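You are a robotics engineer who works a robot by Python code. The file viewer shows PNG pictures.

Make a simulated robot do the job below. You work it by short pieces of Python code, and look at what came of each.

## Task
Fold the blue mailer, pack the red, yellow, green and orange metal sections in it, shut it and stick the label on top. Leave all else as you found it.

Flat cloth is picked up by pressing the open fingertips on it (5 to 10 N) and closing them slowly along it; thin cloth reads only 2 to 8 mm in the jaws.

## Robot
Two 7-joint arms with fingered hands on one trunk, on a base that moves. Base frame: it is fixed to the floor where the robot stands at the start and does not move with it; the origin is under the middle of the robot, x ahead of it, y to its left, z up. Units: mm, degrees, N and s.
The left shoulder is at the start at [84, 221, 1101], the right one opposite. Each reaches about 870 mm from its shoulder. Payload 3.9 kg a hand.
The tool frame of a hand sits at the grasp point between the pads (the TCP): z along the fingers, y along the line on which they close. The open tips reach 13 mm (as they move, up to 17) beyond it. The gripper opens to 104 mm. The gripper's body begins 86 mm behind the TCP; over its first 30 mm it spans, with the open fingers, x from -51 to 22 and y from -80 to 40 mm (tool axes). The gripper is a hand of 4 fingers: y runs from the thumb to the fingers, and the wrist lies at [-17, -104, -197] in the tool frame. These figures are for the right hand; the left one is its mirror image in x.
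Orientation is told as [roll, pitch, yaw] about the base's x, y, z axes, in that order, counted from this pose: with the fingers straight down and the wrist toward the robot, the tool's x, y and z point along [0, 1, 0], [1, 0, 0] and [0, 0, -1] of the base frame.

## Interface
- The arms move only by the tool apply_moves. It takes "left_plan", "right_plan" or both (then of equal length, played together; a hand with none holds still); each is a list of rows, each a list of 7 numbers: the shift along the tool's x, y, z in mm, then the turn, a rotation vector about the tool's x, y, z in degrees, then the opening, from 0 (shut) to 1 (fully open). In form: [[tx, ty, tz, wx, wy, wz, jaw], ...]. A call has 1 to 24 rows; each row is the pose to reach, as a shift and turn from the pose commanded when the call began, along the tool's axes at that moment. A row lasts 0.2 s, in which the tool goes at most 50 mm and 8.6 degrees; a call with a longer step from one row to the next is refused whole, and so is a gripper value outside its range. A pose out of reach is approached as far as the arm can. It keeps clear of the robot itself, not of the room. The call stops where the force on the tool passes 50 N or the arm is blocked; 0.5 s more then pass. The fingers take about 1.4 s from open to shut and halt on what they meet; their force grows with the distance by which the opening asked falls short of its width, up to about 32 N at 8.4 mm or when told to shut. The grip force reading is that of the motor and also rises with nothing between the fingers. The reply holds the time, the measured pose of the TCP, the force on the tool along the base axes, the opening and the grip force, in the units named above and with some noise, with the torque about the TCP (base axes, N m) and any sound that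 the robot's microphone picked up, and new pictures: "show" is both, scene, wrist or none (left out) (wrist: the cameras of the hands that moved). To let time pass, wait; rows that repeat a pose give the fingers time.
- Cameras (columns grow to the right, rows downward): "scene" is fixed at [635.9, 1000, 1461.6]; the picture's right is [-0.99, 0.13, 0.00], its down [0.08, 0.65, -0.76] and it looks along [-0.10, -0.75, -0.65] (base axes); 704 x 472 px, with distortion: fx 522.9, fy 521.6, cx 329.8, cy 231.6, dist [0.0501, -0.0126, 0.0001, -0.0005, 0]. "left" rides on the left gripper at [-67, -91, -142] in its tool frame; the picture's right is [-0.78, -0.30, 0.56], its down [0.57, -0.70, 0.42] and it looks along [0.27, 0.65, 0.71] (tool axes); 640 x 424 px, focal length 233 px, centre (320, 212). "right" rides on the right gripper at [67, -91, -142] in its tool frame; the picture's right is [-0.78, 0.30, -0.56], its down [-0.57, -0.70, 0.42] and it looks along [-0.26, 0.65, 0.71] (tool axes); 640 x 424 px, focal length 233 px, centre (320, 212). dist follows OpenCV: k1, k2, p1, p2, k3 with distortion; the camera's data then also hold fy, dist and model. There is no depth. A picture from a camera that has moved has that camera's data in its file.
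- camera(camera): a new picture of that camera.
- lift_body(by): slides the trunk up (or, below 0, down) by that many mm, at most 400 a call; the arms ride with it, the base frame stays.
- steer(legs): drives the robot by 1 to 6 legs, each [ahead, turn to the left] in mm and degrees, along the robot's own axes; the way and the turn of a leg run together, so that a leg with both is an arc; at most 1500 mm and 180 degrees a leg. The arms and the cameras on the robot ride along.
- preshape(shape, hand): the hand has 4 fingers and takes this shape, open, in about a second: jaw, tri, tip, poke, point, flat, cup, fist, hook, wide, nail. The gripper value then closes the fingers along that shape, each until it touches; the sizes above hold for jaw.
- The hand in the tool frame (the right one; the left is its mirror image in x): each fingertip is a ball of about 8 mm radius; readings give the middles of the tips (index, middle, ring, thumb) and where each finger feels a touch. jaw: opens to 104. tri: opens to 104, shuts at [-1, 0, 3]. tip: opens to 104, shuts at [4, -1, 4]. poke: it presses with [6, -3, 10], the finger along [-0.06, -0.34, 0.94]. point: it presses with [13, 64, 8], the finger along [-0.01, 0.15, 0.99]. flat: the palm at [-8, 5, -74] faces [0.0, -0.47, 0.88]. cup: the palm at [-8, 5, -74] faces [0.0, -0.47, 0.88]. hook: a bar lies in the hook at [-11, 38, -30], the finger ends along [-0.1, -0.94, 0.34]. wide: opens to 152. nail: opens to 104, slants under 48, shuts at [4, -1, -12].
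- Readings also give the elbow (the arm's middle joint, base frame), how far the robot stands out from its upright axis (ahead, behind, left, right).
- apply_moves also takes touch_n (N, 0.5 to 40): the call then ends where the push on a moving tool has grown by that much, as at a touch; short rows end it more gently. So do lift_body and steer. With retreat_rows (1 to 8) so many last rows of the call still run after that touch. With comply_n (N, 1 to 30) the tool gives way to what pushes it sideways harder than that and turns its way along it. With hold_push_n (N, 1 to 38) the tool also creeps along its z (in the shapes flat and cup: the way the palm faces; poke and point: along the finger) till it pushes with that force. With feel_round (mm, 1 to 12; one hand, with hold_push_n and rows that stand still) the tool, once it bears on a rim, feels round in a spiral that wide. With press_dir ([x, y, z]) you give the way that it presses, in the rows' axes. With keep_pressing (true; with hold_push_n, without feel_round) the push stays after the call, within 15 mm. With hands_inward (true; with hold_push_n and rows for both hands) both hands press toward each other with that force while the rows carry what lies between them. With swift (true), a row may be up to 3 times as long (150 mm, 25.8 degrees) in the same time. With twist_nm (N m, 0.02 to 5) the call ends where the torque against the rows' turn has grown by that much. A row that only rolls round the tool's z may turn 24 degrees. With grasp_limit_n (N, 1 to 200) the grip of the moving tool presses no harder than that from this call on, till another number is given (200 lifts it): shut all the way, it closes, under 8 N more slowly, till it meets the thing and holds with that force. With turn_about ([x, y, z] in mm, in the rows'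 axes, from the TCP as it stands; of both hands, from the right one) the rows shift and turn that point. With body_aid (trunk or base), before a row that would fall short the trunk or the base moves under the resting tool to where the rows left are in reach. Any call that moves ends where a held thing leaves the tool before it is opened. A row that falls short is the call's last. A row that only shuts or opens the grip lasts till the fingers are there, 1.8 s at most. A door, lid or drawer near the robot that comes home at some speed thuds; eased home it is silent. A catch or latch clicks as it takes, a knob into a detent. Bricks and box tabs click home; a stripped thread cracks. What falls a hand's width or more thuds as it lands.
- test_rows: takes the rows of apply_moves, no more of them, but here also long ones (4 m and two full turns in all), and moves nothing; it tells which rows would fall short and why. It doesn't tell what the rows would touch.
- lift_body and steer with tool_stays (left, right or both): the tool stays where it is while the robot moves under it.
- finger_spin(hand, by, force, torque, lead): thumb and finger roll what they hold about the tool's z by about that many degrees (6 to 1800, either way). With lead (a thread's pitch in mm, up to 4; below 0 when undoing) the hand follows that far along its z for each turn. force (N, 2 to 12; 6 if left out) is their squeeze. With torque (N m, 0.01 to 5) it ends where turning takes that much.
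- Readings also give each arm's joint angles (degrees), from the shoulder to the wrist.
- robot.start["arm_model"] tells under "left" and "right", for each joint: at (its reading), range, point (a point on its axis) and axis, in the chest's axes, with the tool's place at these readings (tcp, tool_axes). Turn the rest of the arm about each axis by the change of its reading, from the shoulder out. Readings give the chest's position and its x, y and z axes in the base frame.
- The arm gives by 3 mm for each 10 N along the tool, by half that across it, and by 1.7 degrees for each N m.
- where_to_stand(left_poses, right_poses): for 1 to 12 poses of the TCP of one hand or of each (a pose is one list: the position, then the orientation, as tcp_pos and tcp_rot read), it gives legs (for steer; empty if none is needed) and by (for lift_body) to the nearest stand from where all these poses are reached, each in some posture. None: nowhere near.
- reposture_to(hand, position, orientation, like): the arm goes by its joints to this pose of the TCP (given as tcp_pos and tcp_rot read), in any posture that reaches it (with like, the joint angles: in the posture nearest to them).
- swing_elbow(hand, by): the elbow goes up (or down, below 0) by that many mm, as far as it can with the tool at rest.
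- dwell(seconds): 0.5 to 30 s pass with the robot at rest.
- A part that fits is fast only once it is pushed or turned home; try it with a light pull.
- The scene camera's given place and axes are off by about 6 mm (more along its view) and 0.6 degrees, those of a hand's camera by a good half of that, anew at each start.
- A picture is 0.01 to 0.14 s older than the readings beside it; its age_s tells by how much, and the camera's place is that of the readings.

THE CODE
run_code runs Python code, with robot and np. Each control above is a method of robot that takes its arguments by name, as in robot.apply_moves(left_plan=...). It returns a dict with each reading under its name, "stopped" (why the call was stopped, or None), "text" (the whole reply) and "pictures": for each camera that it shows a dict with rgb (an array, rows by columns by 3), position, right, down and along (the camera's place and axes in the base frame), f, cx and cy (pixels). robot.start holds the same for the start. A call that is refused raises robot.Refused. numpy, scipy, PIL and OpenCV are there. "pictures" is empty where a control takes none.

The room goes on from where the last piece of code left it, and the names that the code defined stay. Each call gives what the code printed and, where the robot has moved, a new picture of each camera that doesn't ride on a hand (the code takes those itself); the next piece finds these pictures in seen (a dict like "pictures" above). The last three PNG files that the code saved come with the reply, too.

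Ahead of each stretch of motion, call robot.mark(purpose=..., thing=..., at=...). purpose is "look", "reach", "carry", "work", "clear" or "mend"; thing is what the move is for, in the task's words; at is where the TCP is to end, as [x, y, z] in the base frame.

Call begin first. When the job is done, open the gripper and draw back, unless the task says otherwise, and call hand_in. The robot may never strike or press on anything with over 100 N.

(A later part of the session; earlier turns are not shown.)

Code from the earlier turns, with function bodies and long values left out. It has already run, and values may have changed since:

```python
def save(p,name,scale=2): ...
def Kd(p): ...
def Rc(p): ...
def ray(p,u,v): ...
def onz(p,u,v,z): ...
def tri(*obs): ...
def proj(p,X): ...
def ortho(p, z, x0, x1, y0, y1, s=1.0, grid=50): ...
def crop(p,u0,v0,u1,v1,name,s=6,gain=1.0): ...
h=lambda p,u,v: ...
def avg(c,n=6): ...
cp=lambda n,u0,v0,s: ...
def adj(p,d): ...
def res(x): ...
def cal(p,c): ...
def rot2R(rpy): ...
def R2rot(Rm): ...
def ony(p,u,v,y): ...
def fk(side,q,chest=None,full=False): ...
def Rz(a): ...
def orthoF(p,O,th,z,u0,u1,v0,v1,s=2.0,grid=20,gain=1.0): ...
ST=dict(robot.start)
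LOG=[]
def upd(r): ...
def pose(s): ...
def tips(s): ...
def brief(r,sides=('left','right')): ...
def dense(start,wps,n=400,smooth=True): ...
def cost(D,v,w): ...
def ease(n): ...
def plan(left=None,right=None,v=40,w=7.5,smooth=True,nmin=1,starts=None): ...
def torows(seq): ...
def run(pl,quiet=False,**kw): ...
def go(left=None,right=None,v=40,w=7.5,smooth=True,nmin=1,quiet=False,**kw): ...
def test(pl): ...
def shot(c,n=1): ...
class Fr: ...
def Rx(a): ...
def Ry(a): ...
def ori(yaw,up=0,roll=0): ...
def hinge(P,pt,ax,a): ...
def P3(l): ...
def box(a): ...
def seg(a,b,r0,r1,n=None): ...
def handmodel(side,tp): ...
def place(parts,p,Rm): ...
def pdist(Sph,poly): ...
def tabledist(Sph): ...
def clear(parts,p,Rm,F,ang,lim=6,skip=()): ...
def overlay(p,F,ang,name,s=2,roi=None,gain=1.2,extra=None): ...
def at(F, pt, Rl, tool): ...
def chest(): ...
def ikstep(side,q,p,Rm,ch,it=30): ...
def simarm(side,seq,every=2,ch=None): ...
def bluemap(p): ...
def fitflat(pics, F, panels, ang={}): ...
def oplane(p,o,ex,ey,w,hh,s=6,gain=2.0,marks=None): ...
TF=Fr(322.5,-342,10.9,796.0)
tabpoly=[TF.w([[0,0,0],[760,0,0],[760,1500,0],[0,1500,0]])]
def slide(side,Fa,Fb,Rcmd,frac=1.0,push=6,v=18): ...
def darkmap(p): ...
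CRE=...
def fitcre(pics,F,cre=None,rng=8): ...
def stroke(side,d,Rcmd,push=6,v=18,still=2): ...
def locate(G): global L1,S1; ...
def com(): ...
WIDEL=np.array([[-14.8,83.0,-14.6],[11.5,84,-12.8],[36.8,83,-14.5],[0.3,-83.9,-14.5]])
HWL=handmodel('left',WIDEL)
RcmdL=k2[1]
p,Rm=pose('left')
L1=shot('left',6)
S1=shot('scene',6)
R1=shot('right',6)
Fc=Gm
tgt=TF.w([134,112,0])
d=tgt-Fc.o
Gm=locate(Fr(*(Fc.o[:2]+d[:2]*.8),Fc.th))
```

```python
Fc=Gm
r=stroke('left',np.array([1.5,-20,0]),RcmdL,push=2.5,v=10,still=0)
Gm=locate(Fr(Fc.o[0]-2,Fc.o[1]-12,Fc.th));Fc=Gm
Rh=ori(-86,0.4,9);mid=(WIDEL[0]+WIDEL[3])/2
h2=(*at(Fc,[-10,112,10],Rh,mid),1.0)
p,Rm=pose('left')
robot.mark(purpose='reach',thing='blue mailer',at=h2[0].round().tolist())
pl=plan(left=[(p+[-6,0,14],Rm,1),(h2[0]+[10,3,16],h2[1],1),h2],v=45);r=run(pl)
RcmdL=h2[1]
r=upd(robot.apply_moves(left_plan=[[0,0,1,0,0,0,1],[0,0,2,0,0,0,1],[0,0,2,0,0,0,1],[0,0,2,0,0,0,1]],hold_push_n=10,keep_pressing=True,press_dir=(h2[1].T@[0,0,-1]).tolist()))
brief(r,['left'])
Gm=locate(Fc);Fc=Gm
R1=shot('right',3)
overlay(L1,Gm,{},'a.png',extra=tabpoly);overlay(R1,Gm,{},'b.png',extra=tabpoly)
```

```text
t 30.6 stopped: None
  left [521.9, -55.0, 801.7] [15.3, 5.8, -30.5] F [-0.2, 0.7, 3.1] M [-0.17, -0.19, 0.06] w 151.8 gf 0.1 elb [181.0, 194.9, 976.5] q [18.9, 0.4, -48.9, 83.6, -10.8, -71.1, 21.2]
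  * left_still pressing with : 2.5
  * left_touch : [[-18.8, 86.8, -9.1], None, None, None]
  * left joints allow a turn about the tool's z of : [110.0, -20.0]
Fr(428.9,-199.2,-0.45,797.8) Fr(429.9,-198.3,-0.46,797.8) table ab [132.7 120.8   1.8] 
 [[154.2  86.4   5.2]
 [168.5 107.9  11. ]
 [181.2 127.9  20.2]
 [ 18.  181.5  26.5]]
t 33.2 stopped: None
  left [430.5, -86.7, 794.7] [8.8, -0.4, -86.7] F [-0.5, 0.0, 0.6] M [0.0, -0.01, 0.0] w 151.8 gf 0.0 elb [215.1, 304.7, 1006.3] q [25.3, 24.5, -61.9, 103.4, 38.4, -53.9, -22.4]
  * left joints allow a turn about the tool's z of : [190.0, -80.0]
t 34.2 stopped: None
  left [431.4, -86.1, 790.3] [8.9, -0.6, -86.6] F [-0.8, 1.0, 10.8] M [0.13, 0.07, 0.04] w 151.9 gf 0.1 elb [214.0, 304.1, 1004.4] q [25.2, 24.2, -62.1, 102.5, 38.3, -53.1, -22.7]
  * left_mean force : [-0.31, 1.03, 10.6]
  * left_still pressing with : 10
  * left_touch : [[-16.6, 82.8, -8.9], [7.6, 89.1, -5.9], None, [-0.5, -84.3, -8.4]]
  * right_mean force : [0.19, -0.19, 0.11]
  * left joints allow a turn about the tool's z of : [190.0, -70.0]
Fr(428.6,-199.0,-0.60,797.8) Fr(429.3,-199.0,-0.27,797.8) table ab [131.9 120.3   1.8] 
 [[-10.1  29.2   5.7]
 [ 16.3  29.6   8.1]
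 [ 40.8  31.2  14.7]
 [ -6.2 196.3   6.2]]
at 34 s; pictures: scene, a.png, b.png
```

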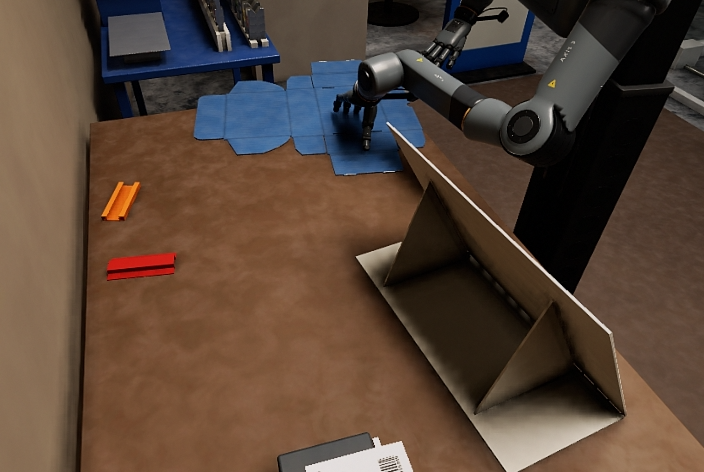

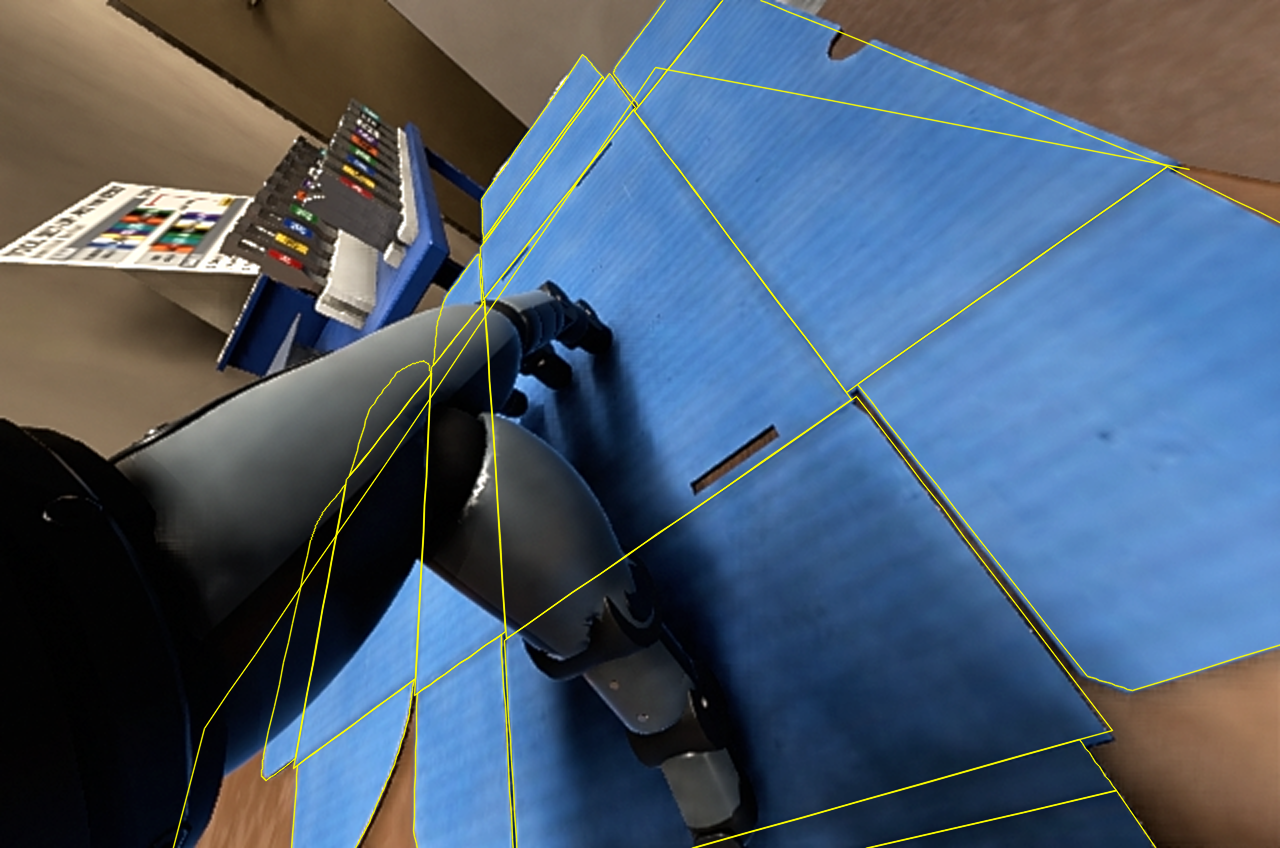

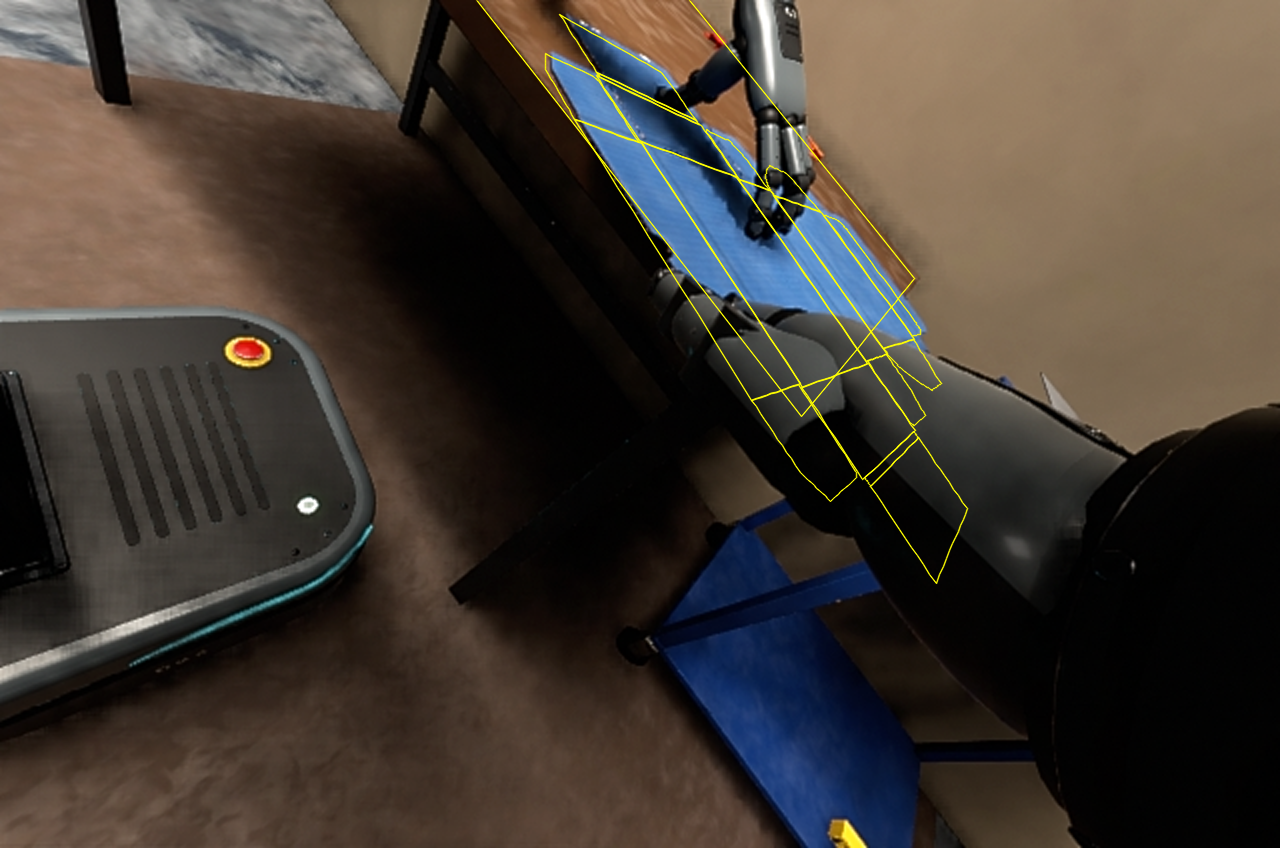

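```python
FLAT=np.array(ST['right_fingertips']);HF=handmodel('right',FLAT);IDX,MID,RING=FLAT[:3]
def pushed(parts,seq,F,ang,key,panels,step=1,gap=0.5,amax=175):
    a=dict(ang);out=[]
    for p,Rm,*_ in seq:
        Sph=np.concatenate(list(place(parts,p,Rm).values()))
        while a.get(key,0)<amax and min(pdist(Sph,F.w(box(a)[k])).min() for k in panels)<gap: a[key]=a.get(key,0)+step
        out.append(a.get(key,0))
    return out
def frontpt(al,rho,v,off=9):
    a=np.radians(al);return [-81.5-rho*np.cos(a)-off*np.sin(a),v,rho*np.sin(a)-off*np.cos(a)]
Rf=ori(35,6)
W=[(*at(Fc,q,Rf,RING),1.0) for q in [[-182,-112,-5],[-170,-103,-32],[-140,-92,-40],[-133,-90,-25],[-134,-90,0]]+[frontpt(a,58,-90) for a in(30,45,60,75,90,105,121)]]
pl=plan(right=W,v=16);test(pl)
an=pushed(HF,pl['right'],Fc,{},'F',['F','eFR'])
for (p,Rm,_),a in zip(pl['right'],an): print(Fc.l(p+Rm@RING),a,clear(HF,p,Rm,Fc,{'F':a},6))
print(clear(HWL,*pose('left'),Fc,{'F':122},12,skip=('base','oL','sL','iL')))
```

```text
every row is in reach
right fingertips at the last pose, as now bent (base frame): [[338.0, -243.0, 852.0], [363.0, -260.0, 847.0], [371.0, -289.0, 851.0], [290.0, -247.0, 869.0]]
[-193.1 -127.9   38.4] 0 
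[-192.3 -125.9   33.4] 0 
[-190.2 -121.9   23.1] 0 
[-186.5 -116.9    9.2] 0 
[-182.2 -112.2   -4.4] 0 
[-177.5 -107.9  -18.9] 0 
[-170.3 -103.2  -31.8] 0 
[-156.7  -97.5  -37.2] 0 
[-141.9  -92.6  -39.9] 0 ring-F:6
[-133.4  -90.1  -28.6] 8 ring-F:1
[-133.3  -90.   -12.9] 19 ring-F:1
[-134.2  -90.     2.9] 28 ring-F:2
[-136.1  -90.    18.5] 35 ring-F:2
[-130.4  -90.    32.6] 45 ring-F:1
[-119.8  -90.    44.5] 58 ring-F:1
[-106.8  -90.    53. ] 73 ring-F:1
[-91.7 -90.   57.9] 89 ring-F:1
[-76.1 -90.   58.4] 104 ring-F:1
[-64.3 -90.   56.2] 116 ring-F:1
[-59.3 -90.   54.4] 121 ring-F:1
index-table:-1 index-F:10 middle-table:2 ring-table:7 thumb-table:-1 thumb-eFL:9 palm-F:8
at 34 s; pictures: scene
```

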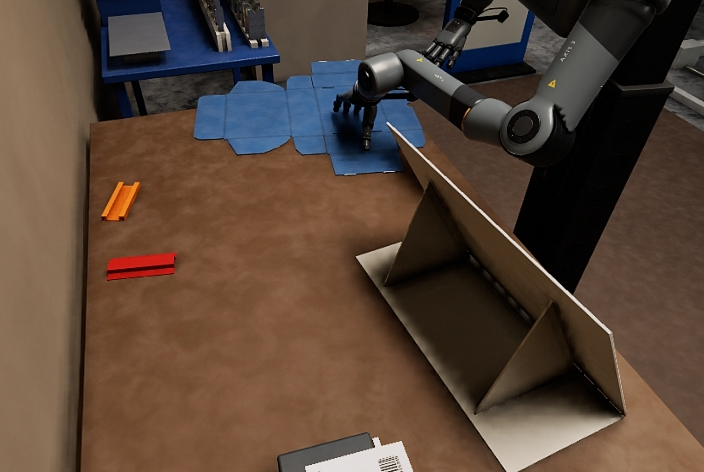

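```python
seq=pl['right']
robot.mark(purpose='work',thing='blue mailer',at=seq[-1][0].round().tolist())
r=run({'right':seq[:15]});print(r['left_ft_force'],r['right_fingertips'])
L1,S1=shot('left',2),shot('scene',2)
overlay(L1,Fc,{'F':58},'a.png');overlay(S1,Fc,{'F':58},'c.png',s=4,roi=(160,20,460,220))
```

```text
t 37.5 stopped: None
  right [208.4, -309.6, 806.1] [0.3, -5.4, 34.7] F [-3.0, 0.0, -3.9] M [-0.08, 0.27, 0.03] w 0.0 gf 0.1 elb [-187.1, -254.0, 1093.7] q [-61.0, 12.9, 12.1, 139.7, 62.5, -58.0, -61.6]
  * left_still pressing with : 10
  * left_touch : [[-15.7, 84.1, -9.4], [7.0, 88.3, -6.8], None, [-2.3, -84.3, -8.2]]
  * right_touch : [None, [-15.3, 100.0, -35.6], [-43.6, 96.0, -24.7], None]
  * right joints allow a turn about the tool's z of : [20.0, -210.0]
[2.0, -1.0, 10.9] [[16.9, 96.2, -24.7], [-11.2, 106.1, -19.4], [-38.0, 93.4, -17.5], [39.9, 56.0, -47.0]]
at 37 s; pictures: scene, a.png, c.png
```

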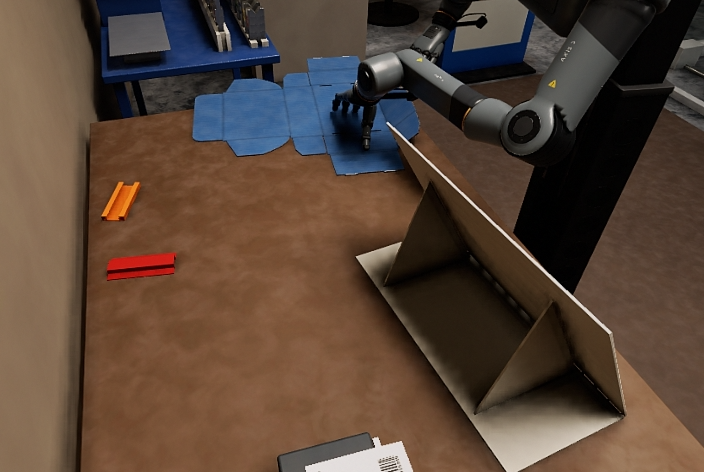

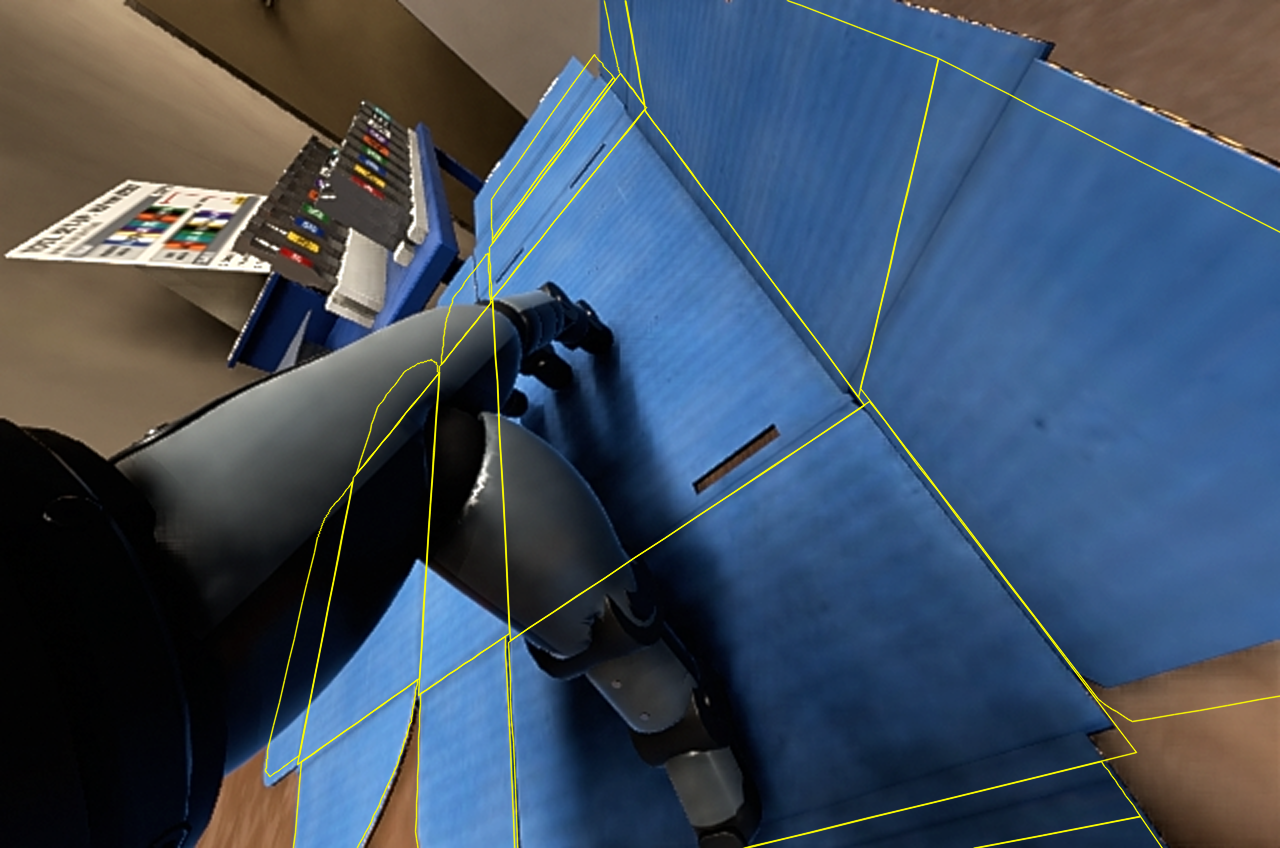

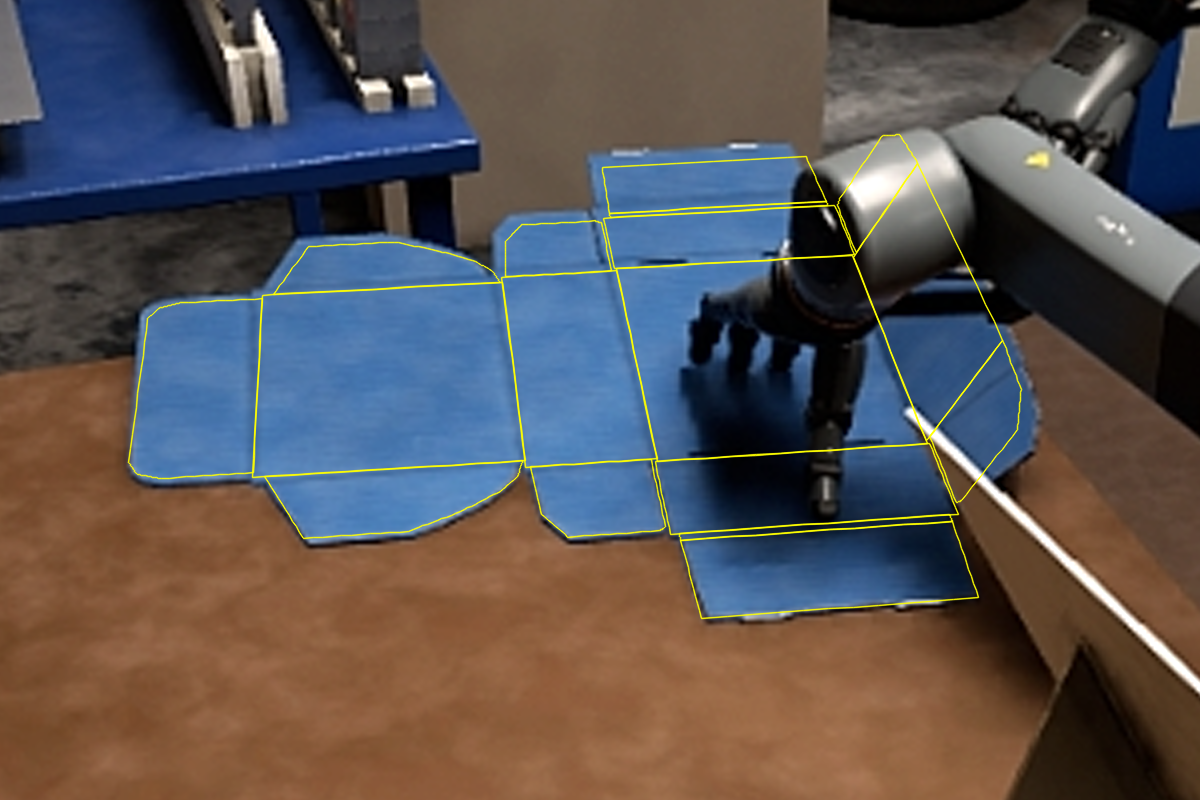

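```python
robot.mark(purpose='work',thing='blue mailer',at=ST['left_tcp_pos'])
r=upd(robot.apply_moves(left_plan=[[0,0,0,1.0,0,0,1],[0,0,0,2.0,0,0,1],[0,0,0,2.0,0,0,1],[0,0,0,2.0,0,0,1],[0,0,0,2.0,0,0,1]],hold_push_n=24,keep_pressing=True,press_dir=(RcmdL.T@[0,0,-1]).tolist()))
RcmdL=RcmdL@Rx(2.0)
brief(r);print(r['left_fingertips'],r['right_fingertips'])
L1,S1=shot('left',2),shot('scene',2)
CREB=[c for c in CRE if min(c[0][0],c[1][0])>-83 and not (c[0][0]==-81.5)]
Gm=fitcre([L1],Fc,CREB,rng=5);print(Gm)
overlay(L1,Gm,{'F':42},'a.png');overlay(S1,Gm,{'F':42},'c.png',s=4,roi=(160,20,460,220))
```

```text
t 39.0 stopped: None
  left [433.4, -88.7, 788.5] [9.0, -0.4, -85.7] F [0.7, 4.5, 23.4] M [-0.71, 0.13, 0.14] w 151.9 gf 0.1 elb [213.6, 303.2, 1002.0] q [25.1, 23.6, -62.1, 101.8, 37.3, -53.0, -21.8]
  right [207.8, -308.9, 807.3] [0.2, -5.7, 34.5] F [-3.1, -0.8, -3.6] M [-0.04, 0.13, -0.04] w 0.0 gf 0.0 elb [-186.8, -252.2, 1093.9] q [-61.1, 12.8, 12.1, 139.7, 62.8, -57.8, -61.8]
  * left_mean force : [0.84, 4.33, 22.93]
  * left_still pressing with : 24
  * left_touch : [[-18.1, 86.5, -10.2], [6.7, 89.6, -6.6], None, [-1.3, -84.0, -8.7]]
  * right_mean force : [-3.0, -1.3, -3.09]
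  * right_touch : [None, None, [-44.1, 102.4, -31.8], None]
  * left joints allow a turn about the tool's z of : [190.0, -80.0]
[[-14.9, 82.9, -14.8], [9.8, 83.7, -14.7], [36.8, 84.2, -15.8], [0.0, -84.2, -15.3]] [[16.9, 96.2, -24.7], [-11.5, 105.0, -19.9], [-38.5, 97.8, -26.2], [39.9, 56.0, -47.0]]
Fr(433.9,-201.0,1.03,797.8)
at 39 s; pictures: scene, a.png, c.png
```

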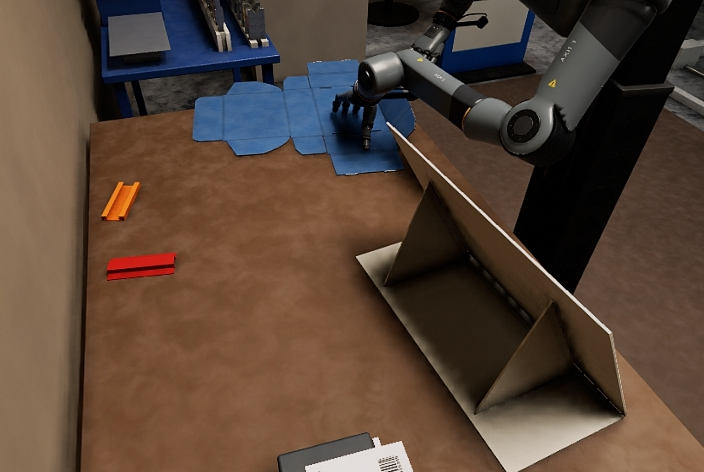

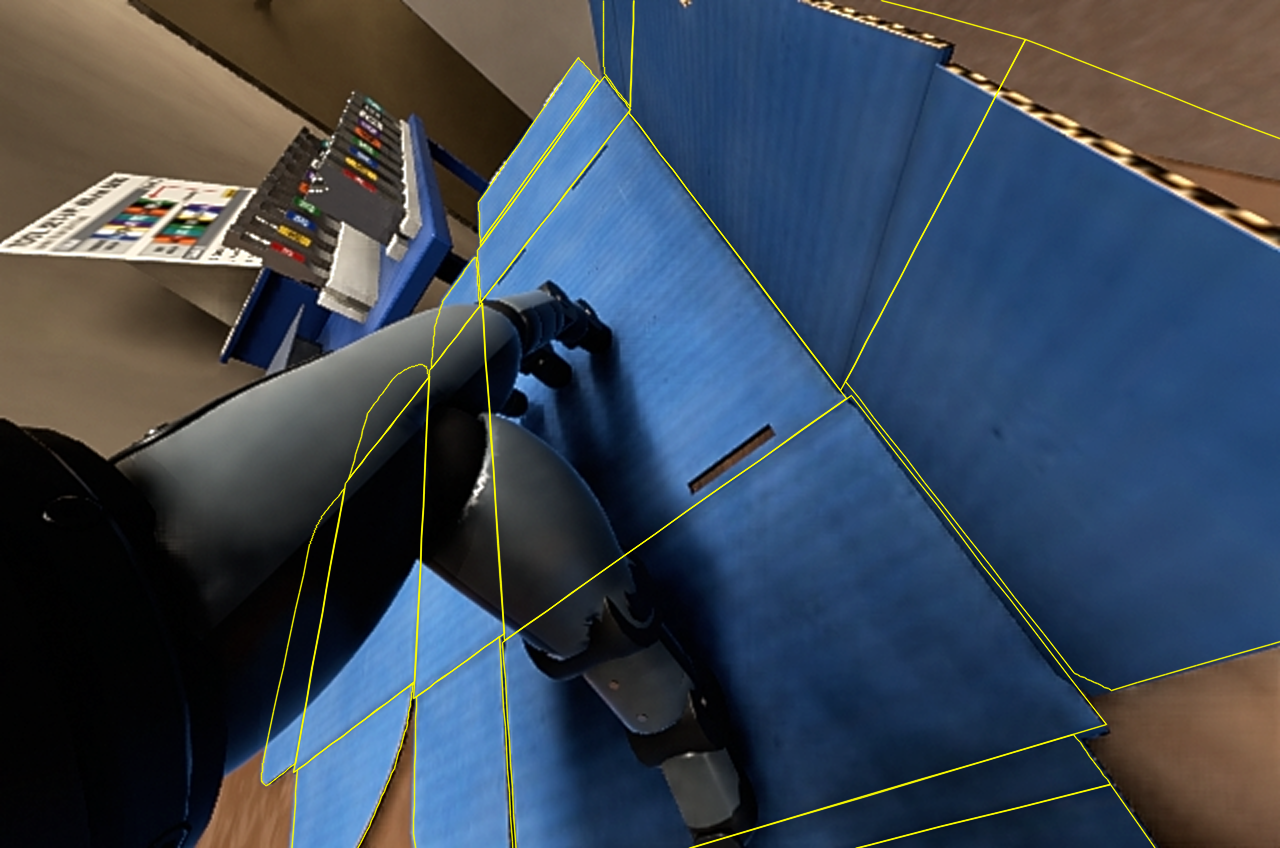

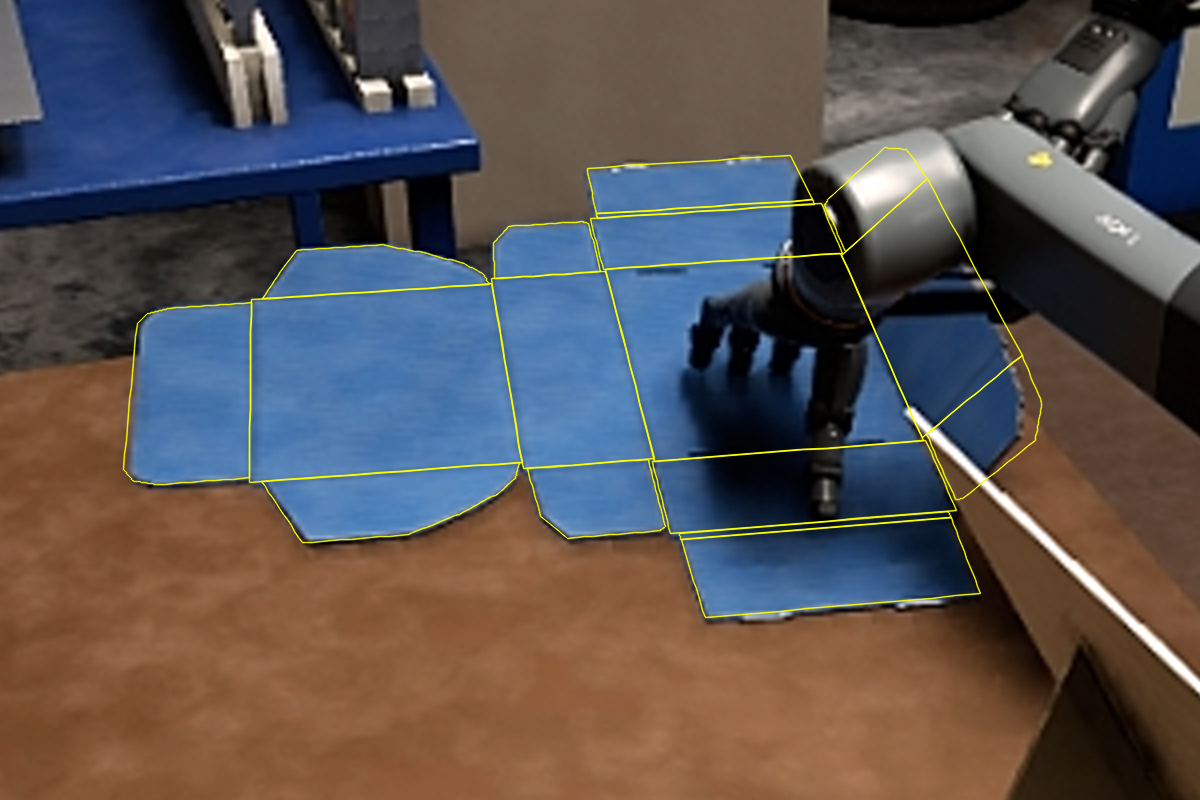

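```python
Fc=Gm
W=[(*at(Fc,frontpt(a,60,v,7),ori(y,6),RING),1.0) for a,v,y in[(70,-85,32),(85,-78,27),(100,-72,23),(112,-70,21),(122,-70,20)]]
pl=plan(right=W,v=14,w=4);test(pl)
r=run(pl);print(r['left_ft_force'],r['left_moment'],r['right_fingertips'])
L1,S1=shot('left',2),shot('scene',2)
Gm=fitcre([L1],Fc,CREB,rng=5);print(Gm)
overlay(L1,Gm,{'F':120},'a.png');overlay(S1,Gm,{'F':120},'c.png',s=4,roi=(160,20,460,220))
```

```text
every row is in reach
right fingertips at the last pose, as now bent (base frame): [[361.0, -219.0, 854.0], [381.0, -242.0, 850.0], [383.0, -271.0, 855.0], [313.0, -212.0, 871.0]]
t 41.3 stopped: None
  right [281.5, -267.1, 821.0] [-0.2, -6.9, 21.5] F [-2.9, 0.1, 0.8] M [0.05, -0.24, 0.0] w 0.0 gf 0.0 elb [-166.5, -263.4, 1070.2] q [-55.3, 14.4, -3.8, 141.8, 33.4, -47.1, -31.2]
  * left_still pressing with : 24
  * left_touch : [[-19.2, 86.9, -10.8], [7.3, 87.9, -6.0], None, [-0.3, -84.2, -9.1]]
  * right_touch : [None, [-16.7, 112.1, -17.0], None, None]
  * right joints allow a turn about the tool's z of : [20.0, -270.0]
[3.3, 2.7, 23.2] [-0.65, 0.24, 0.2] [[16.9, 96.2, -24.7], [-10.2, 103.6, -15.8], [-38.4, 96.0, -23.2], [39.9, 56.0, -47.0]]
Fr(432.6,-199.4,1.21,797.8)
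at 41 s; pictures: scene, a.png, c.png
```

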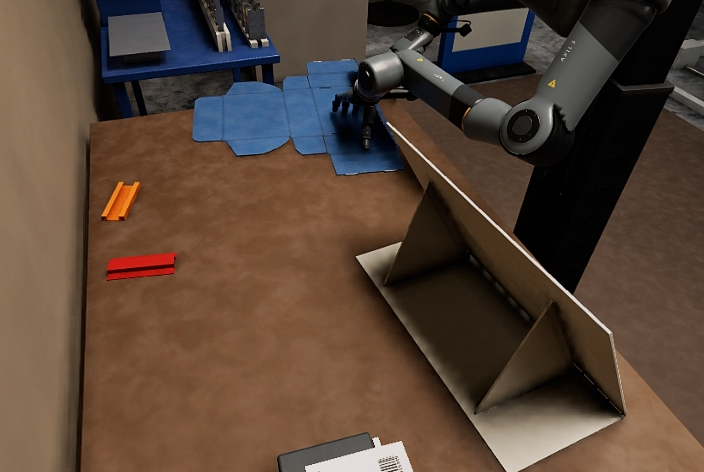

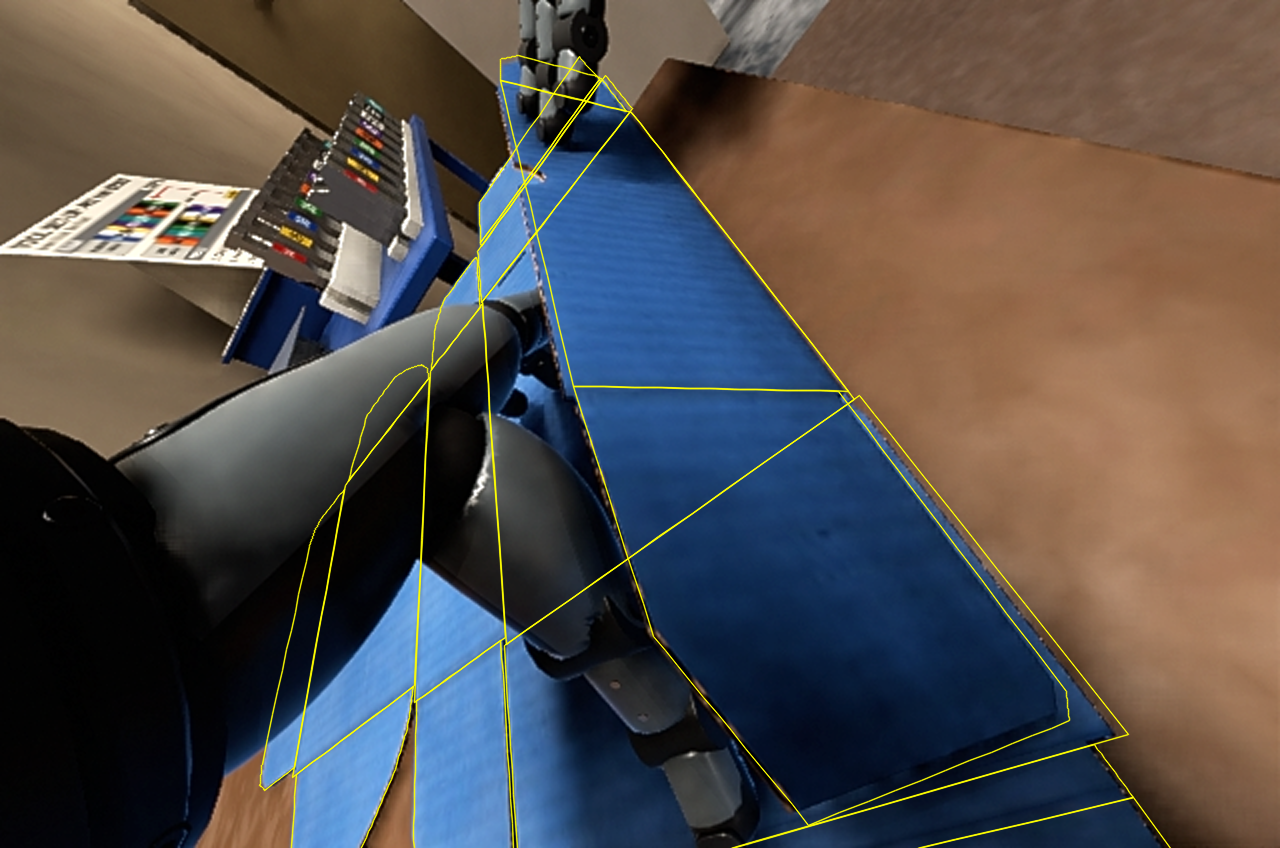

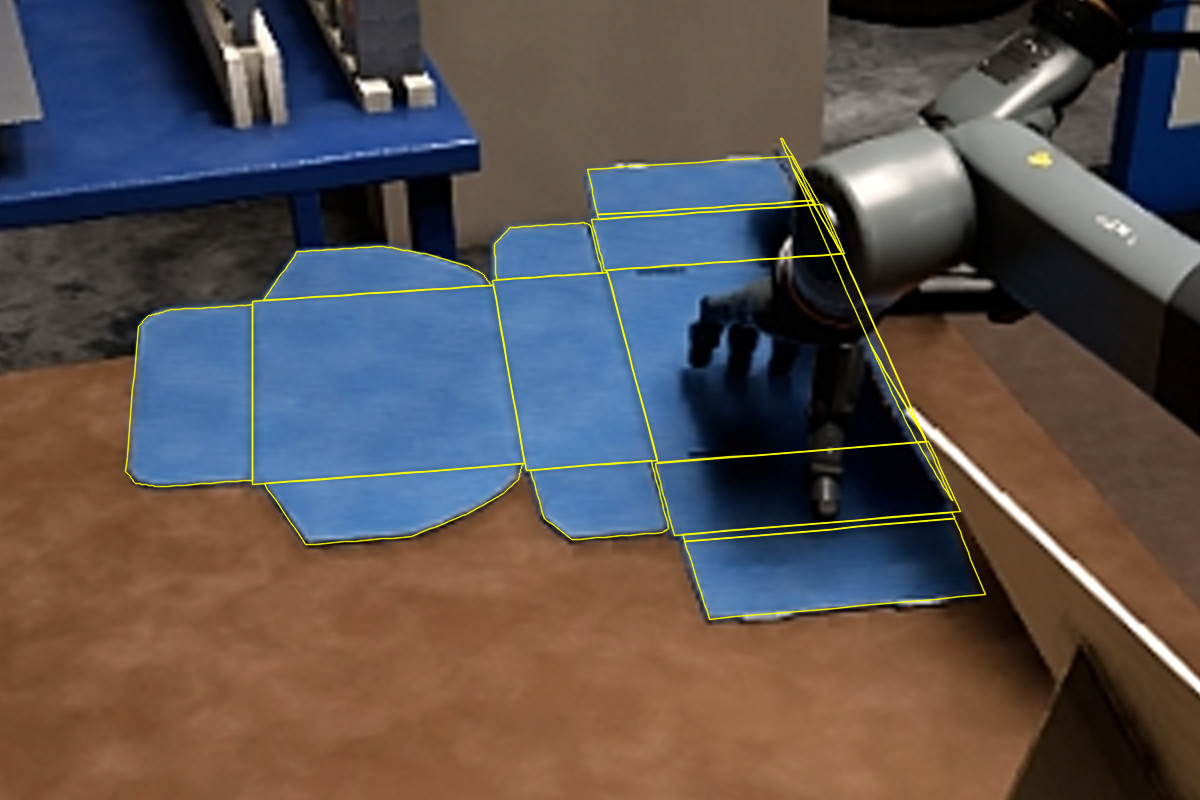

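```python
Fc=Fr(433.0,-200.0,1.1)
W=[(*at(Fc,[-92,-100,54],ori(22,4),RING),1.0),(*at(Fc,[-116,-170,48],ori(26,0),RING),1.0)]
robot.mark(purpose='reach',thing='blue mailer',at=W[-1][0].round().tolist())
pl=plan(right=W,v=25,w=4);test(pl)
r=run(pl);print(r['left_ft_force'],r['left_moment'],r['right_fingertips'])
L1,S1,R1=shot('left',2),shot('scene',2),shot('right',2)
overlay(L1,Fc,{'F':90},'a.png');overlay(R1,Fc,{'F':90},'b.png');overlay(S1,Fc,{'F':90},'c.png',s=4,roi=(160,20,460,220))
```

```text
every row is in reach
right fingertips at the last pose, as now bent (base frame): [[293.0, -324.0, 844.0], [312.0, -345.0, 835.0], [319.0, -374.0, 842.0], [247.0, -320.0, 867.0]]
t 43.9 stopped: None
  right [212.4, -381.3, 818.0] [0.1, 0.7, 26.6] F [-0.1, 0.3, -0.5] M [0.0, 0.04, 0.02] w 0.0 gf 0.0 elb [-183.1, -330.5, 1121.5] q [-61.9, 28.2, 17.9, 137.2, 64.2, -51.0, -44.9]
  * left_still pressing with : 24
  * left_touch : [[-18.2, 87.5, -9.9], [7.1, 88.0, -6.2], None, [-0.7, -84.6, -8.9]]
  * right joints allow a turn about the tool's z of : [40.0, -210.0]
[1.7, 1.8, 24.6] [-0.65, 0.21, 0.16] [[16.9, 96.2, -24.7], [-11.3, 104.8, -18.7], [-39.6, 98.1, -25.0], [39.9, 56.0, -47.0]]
at 44 s; pictures: scene, a.png, b.png, c.png
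```

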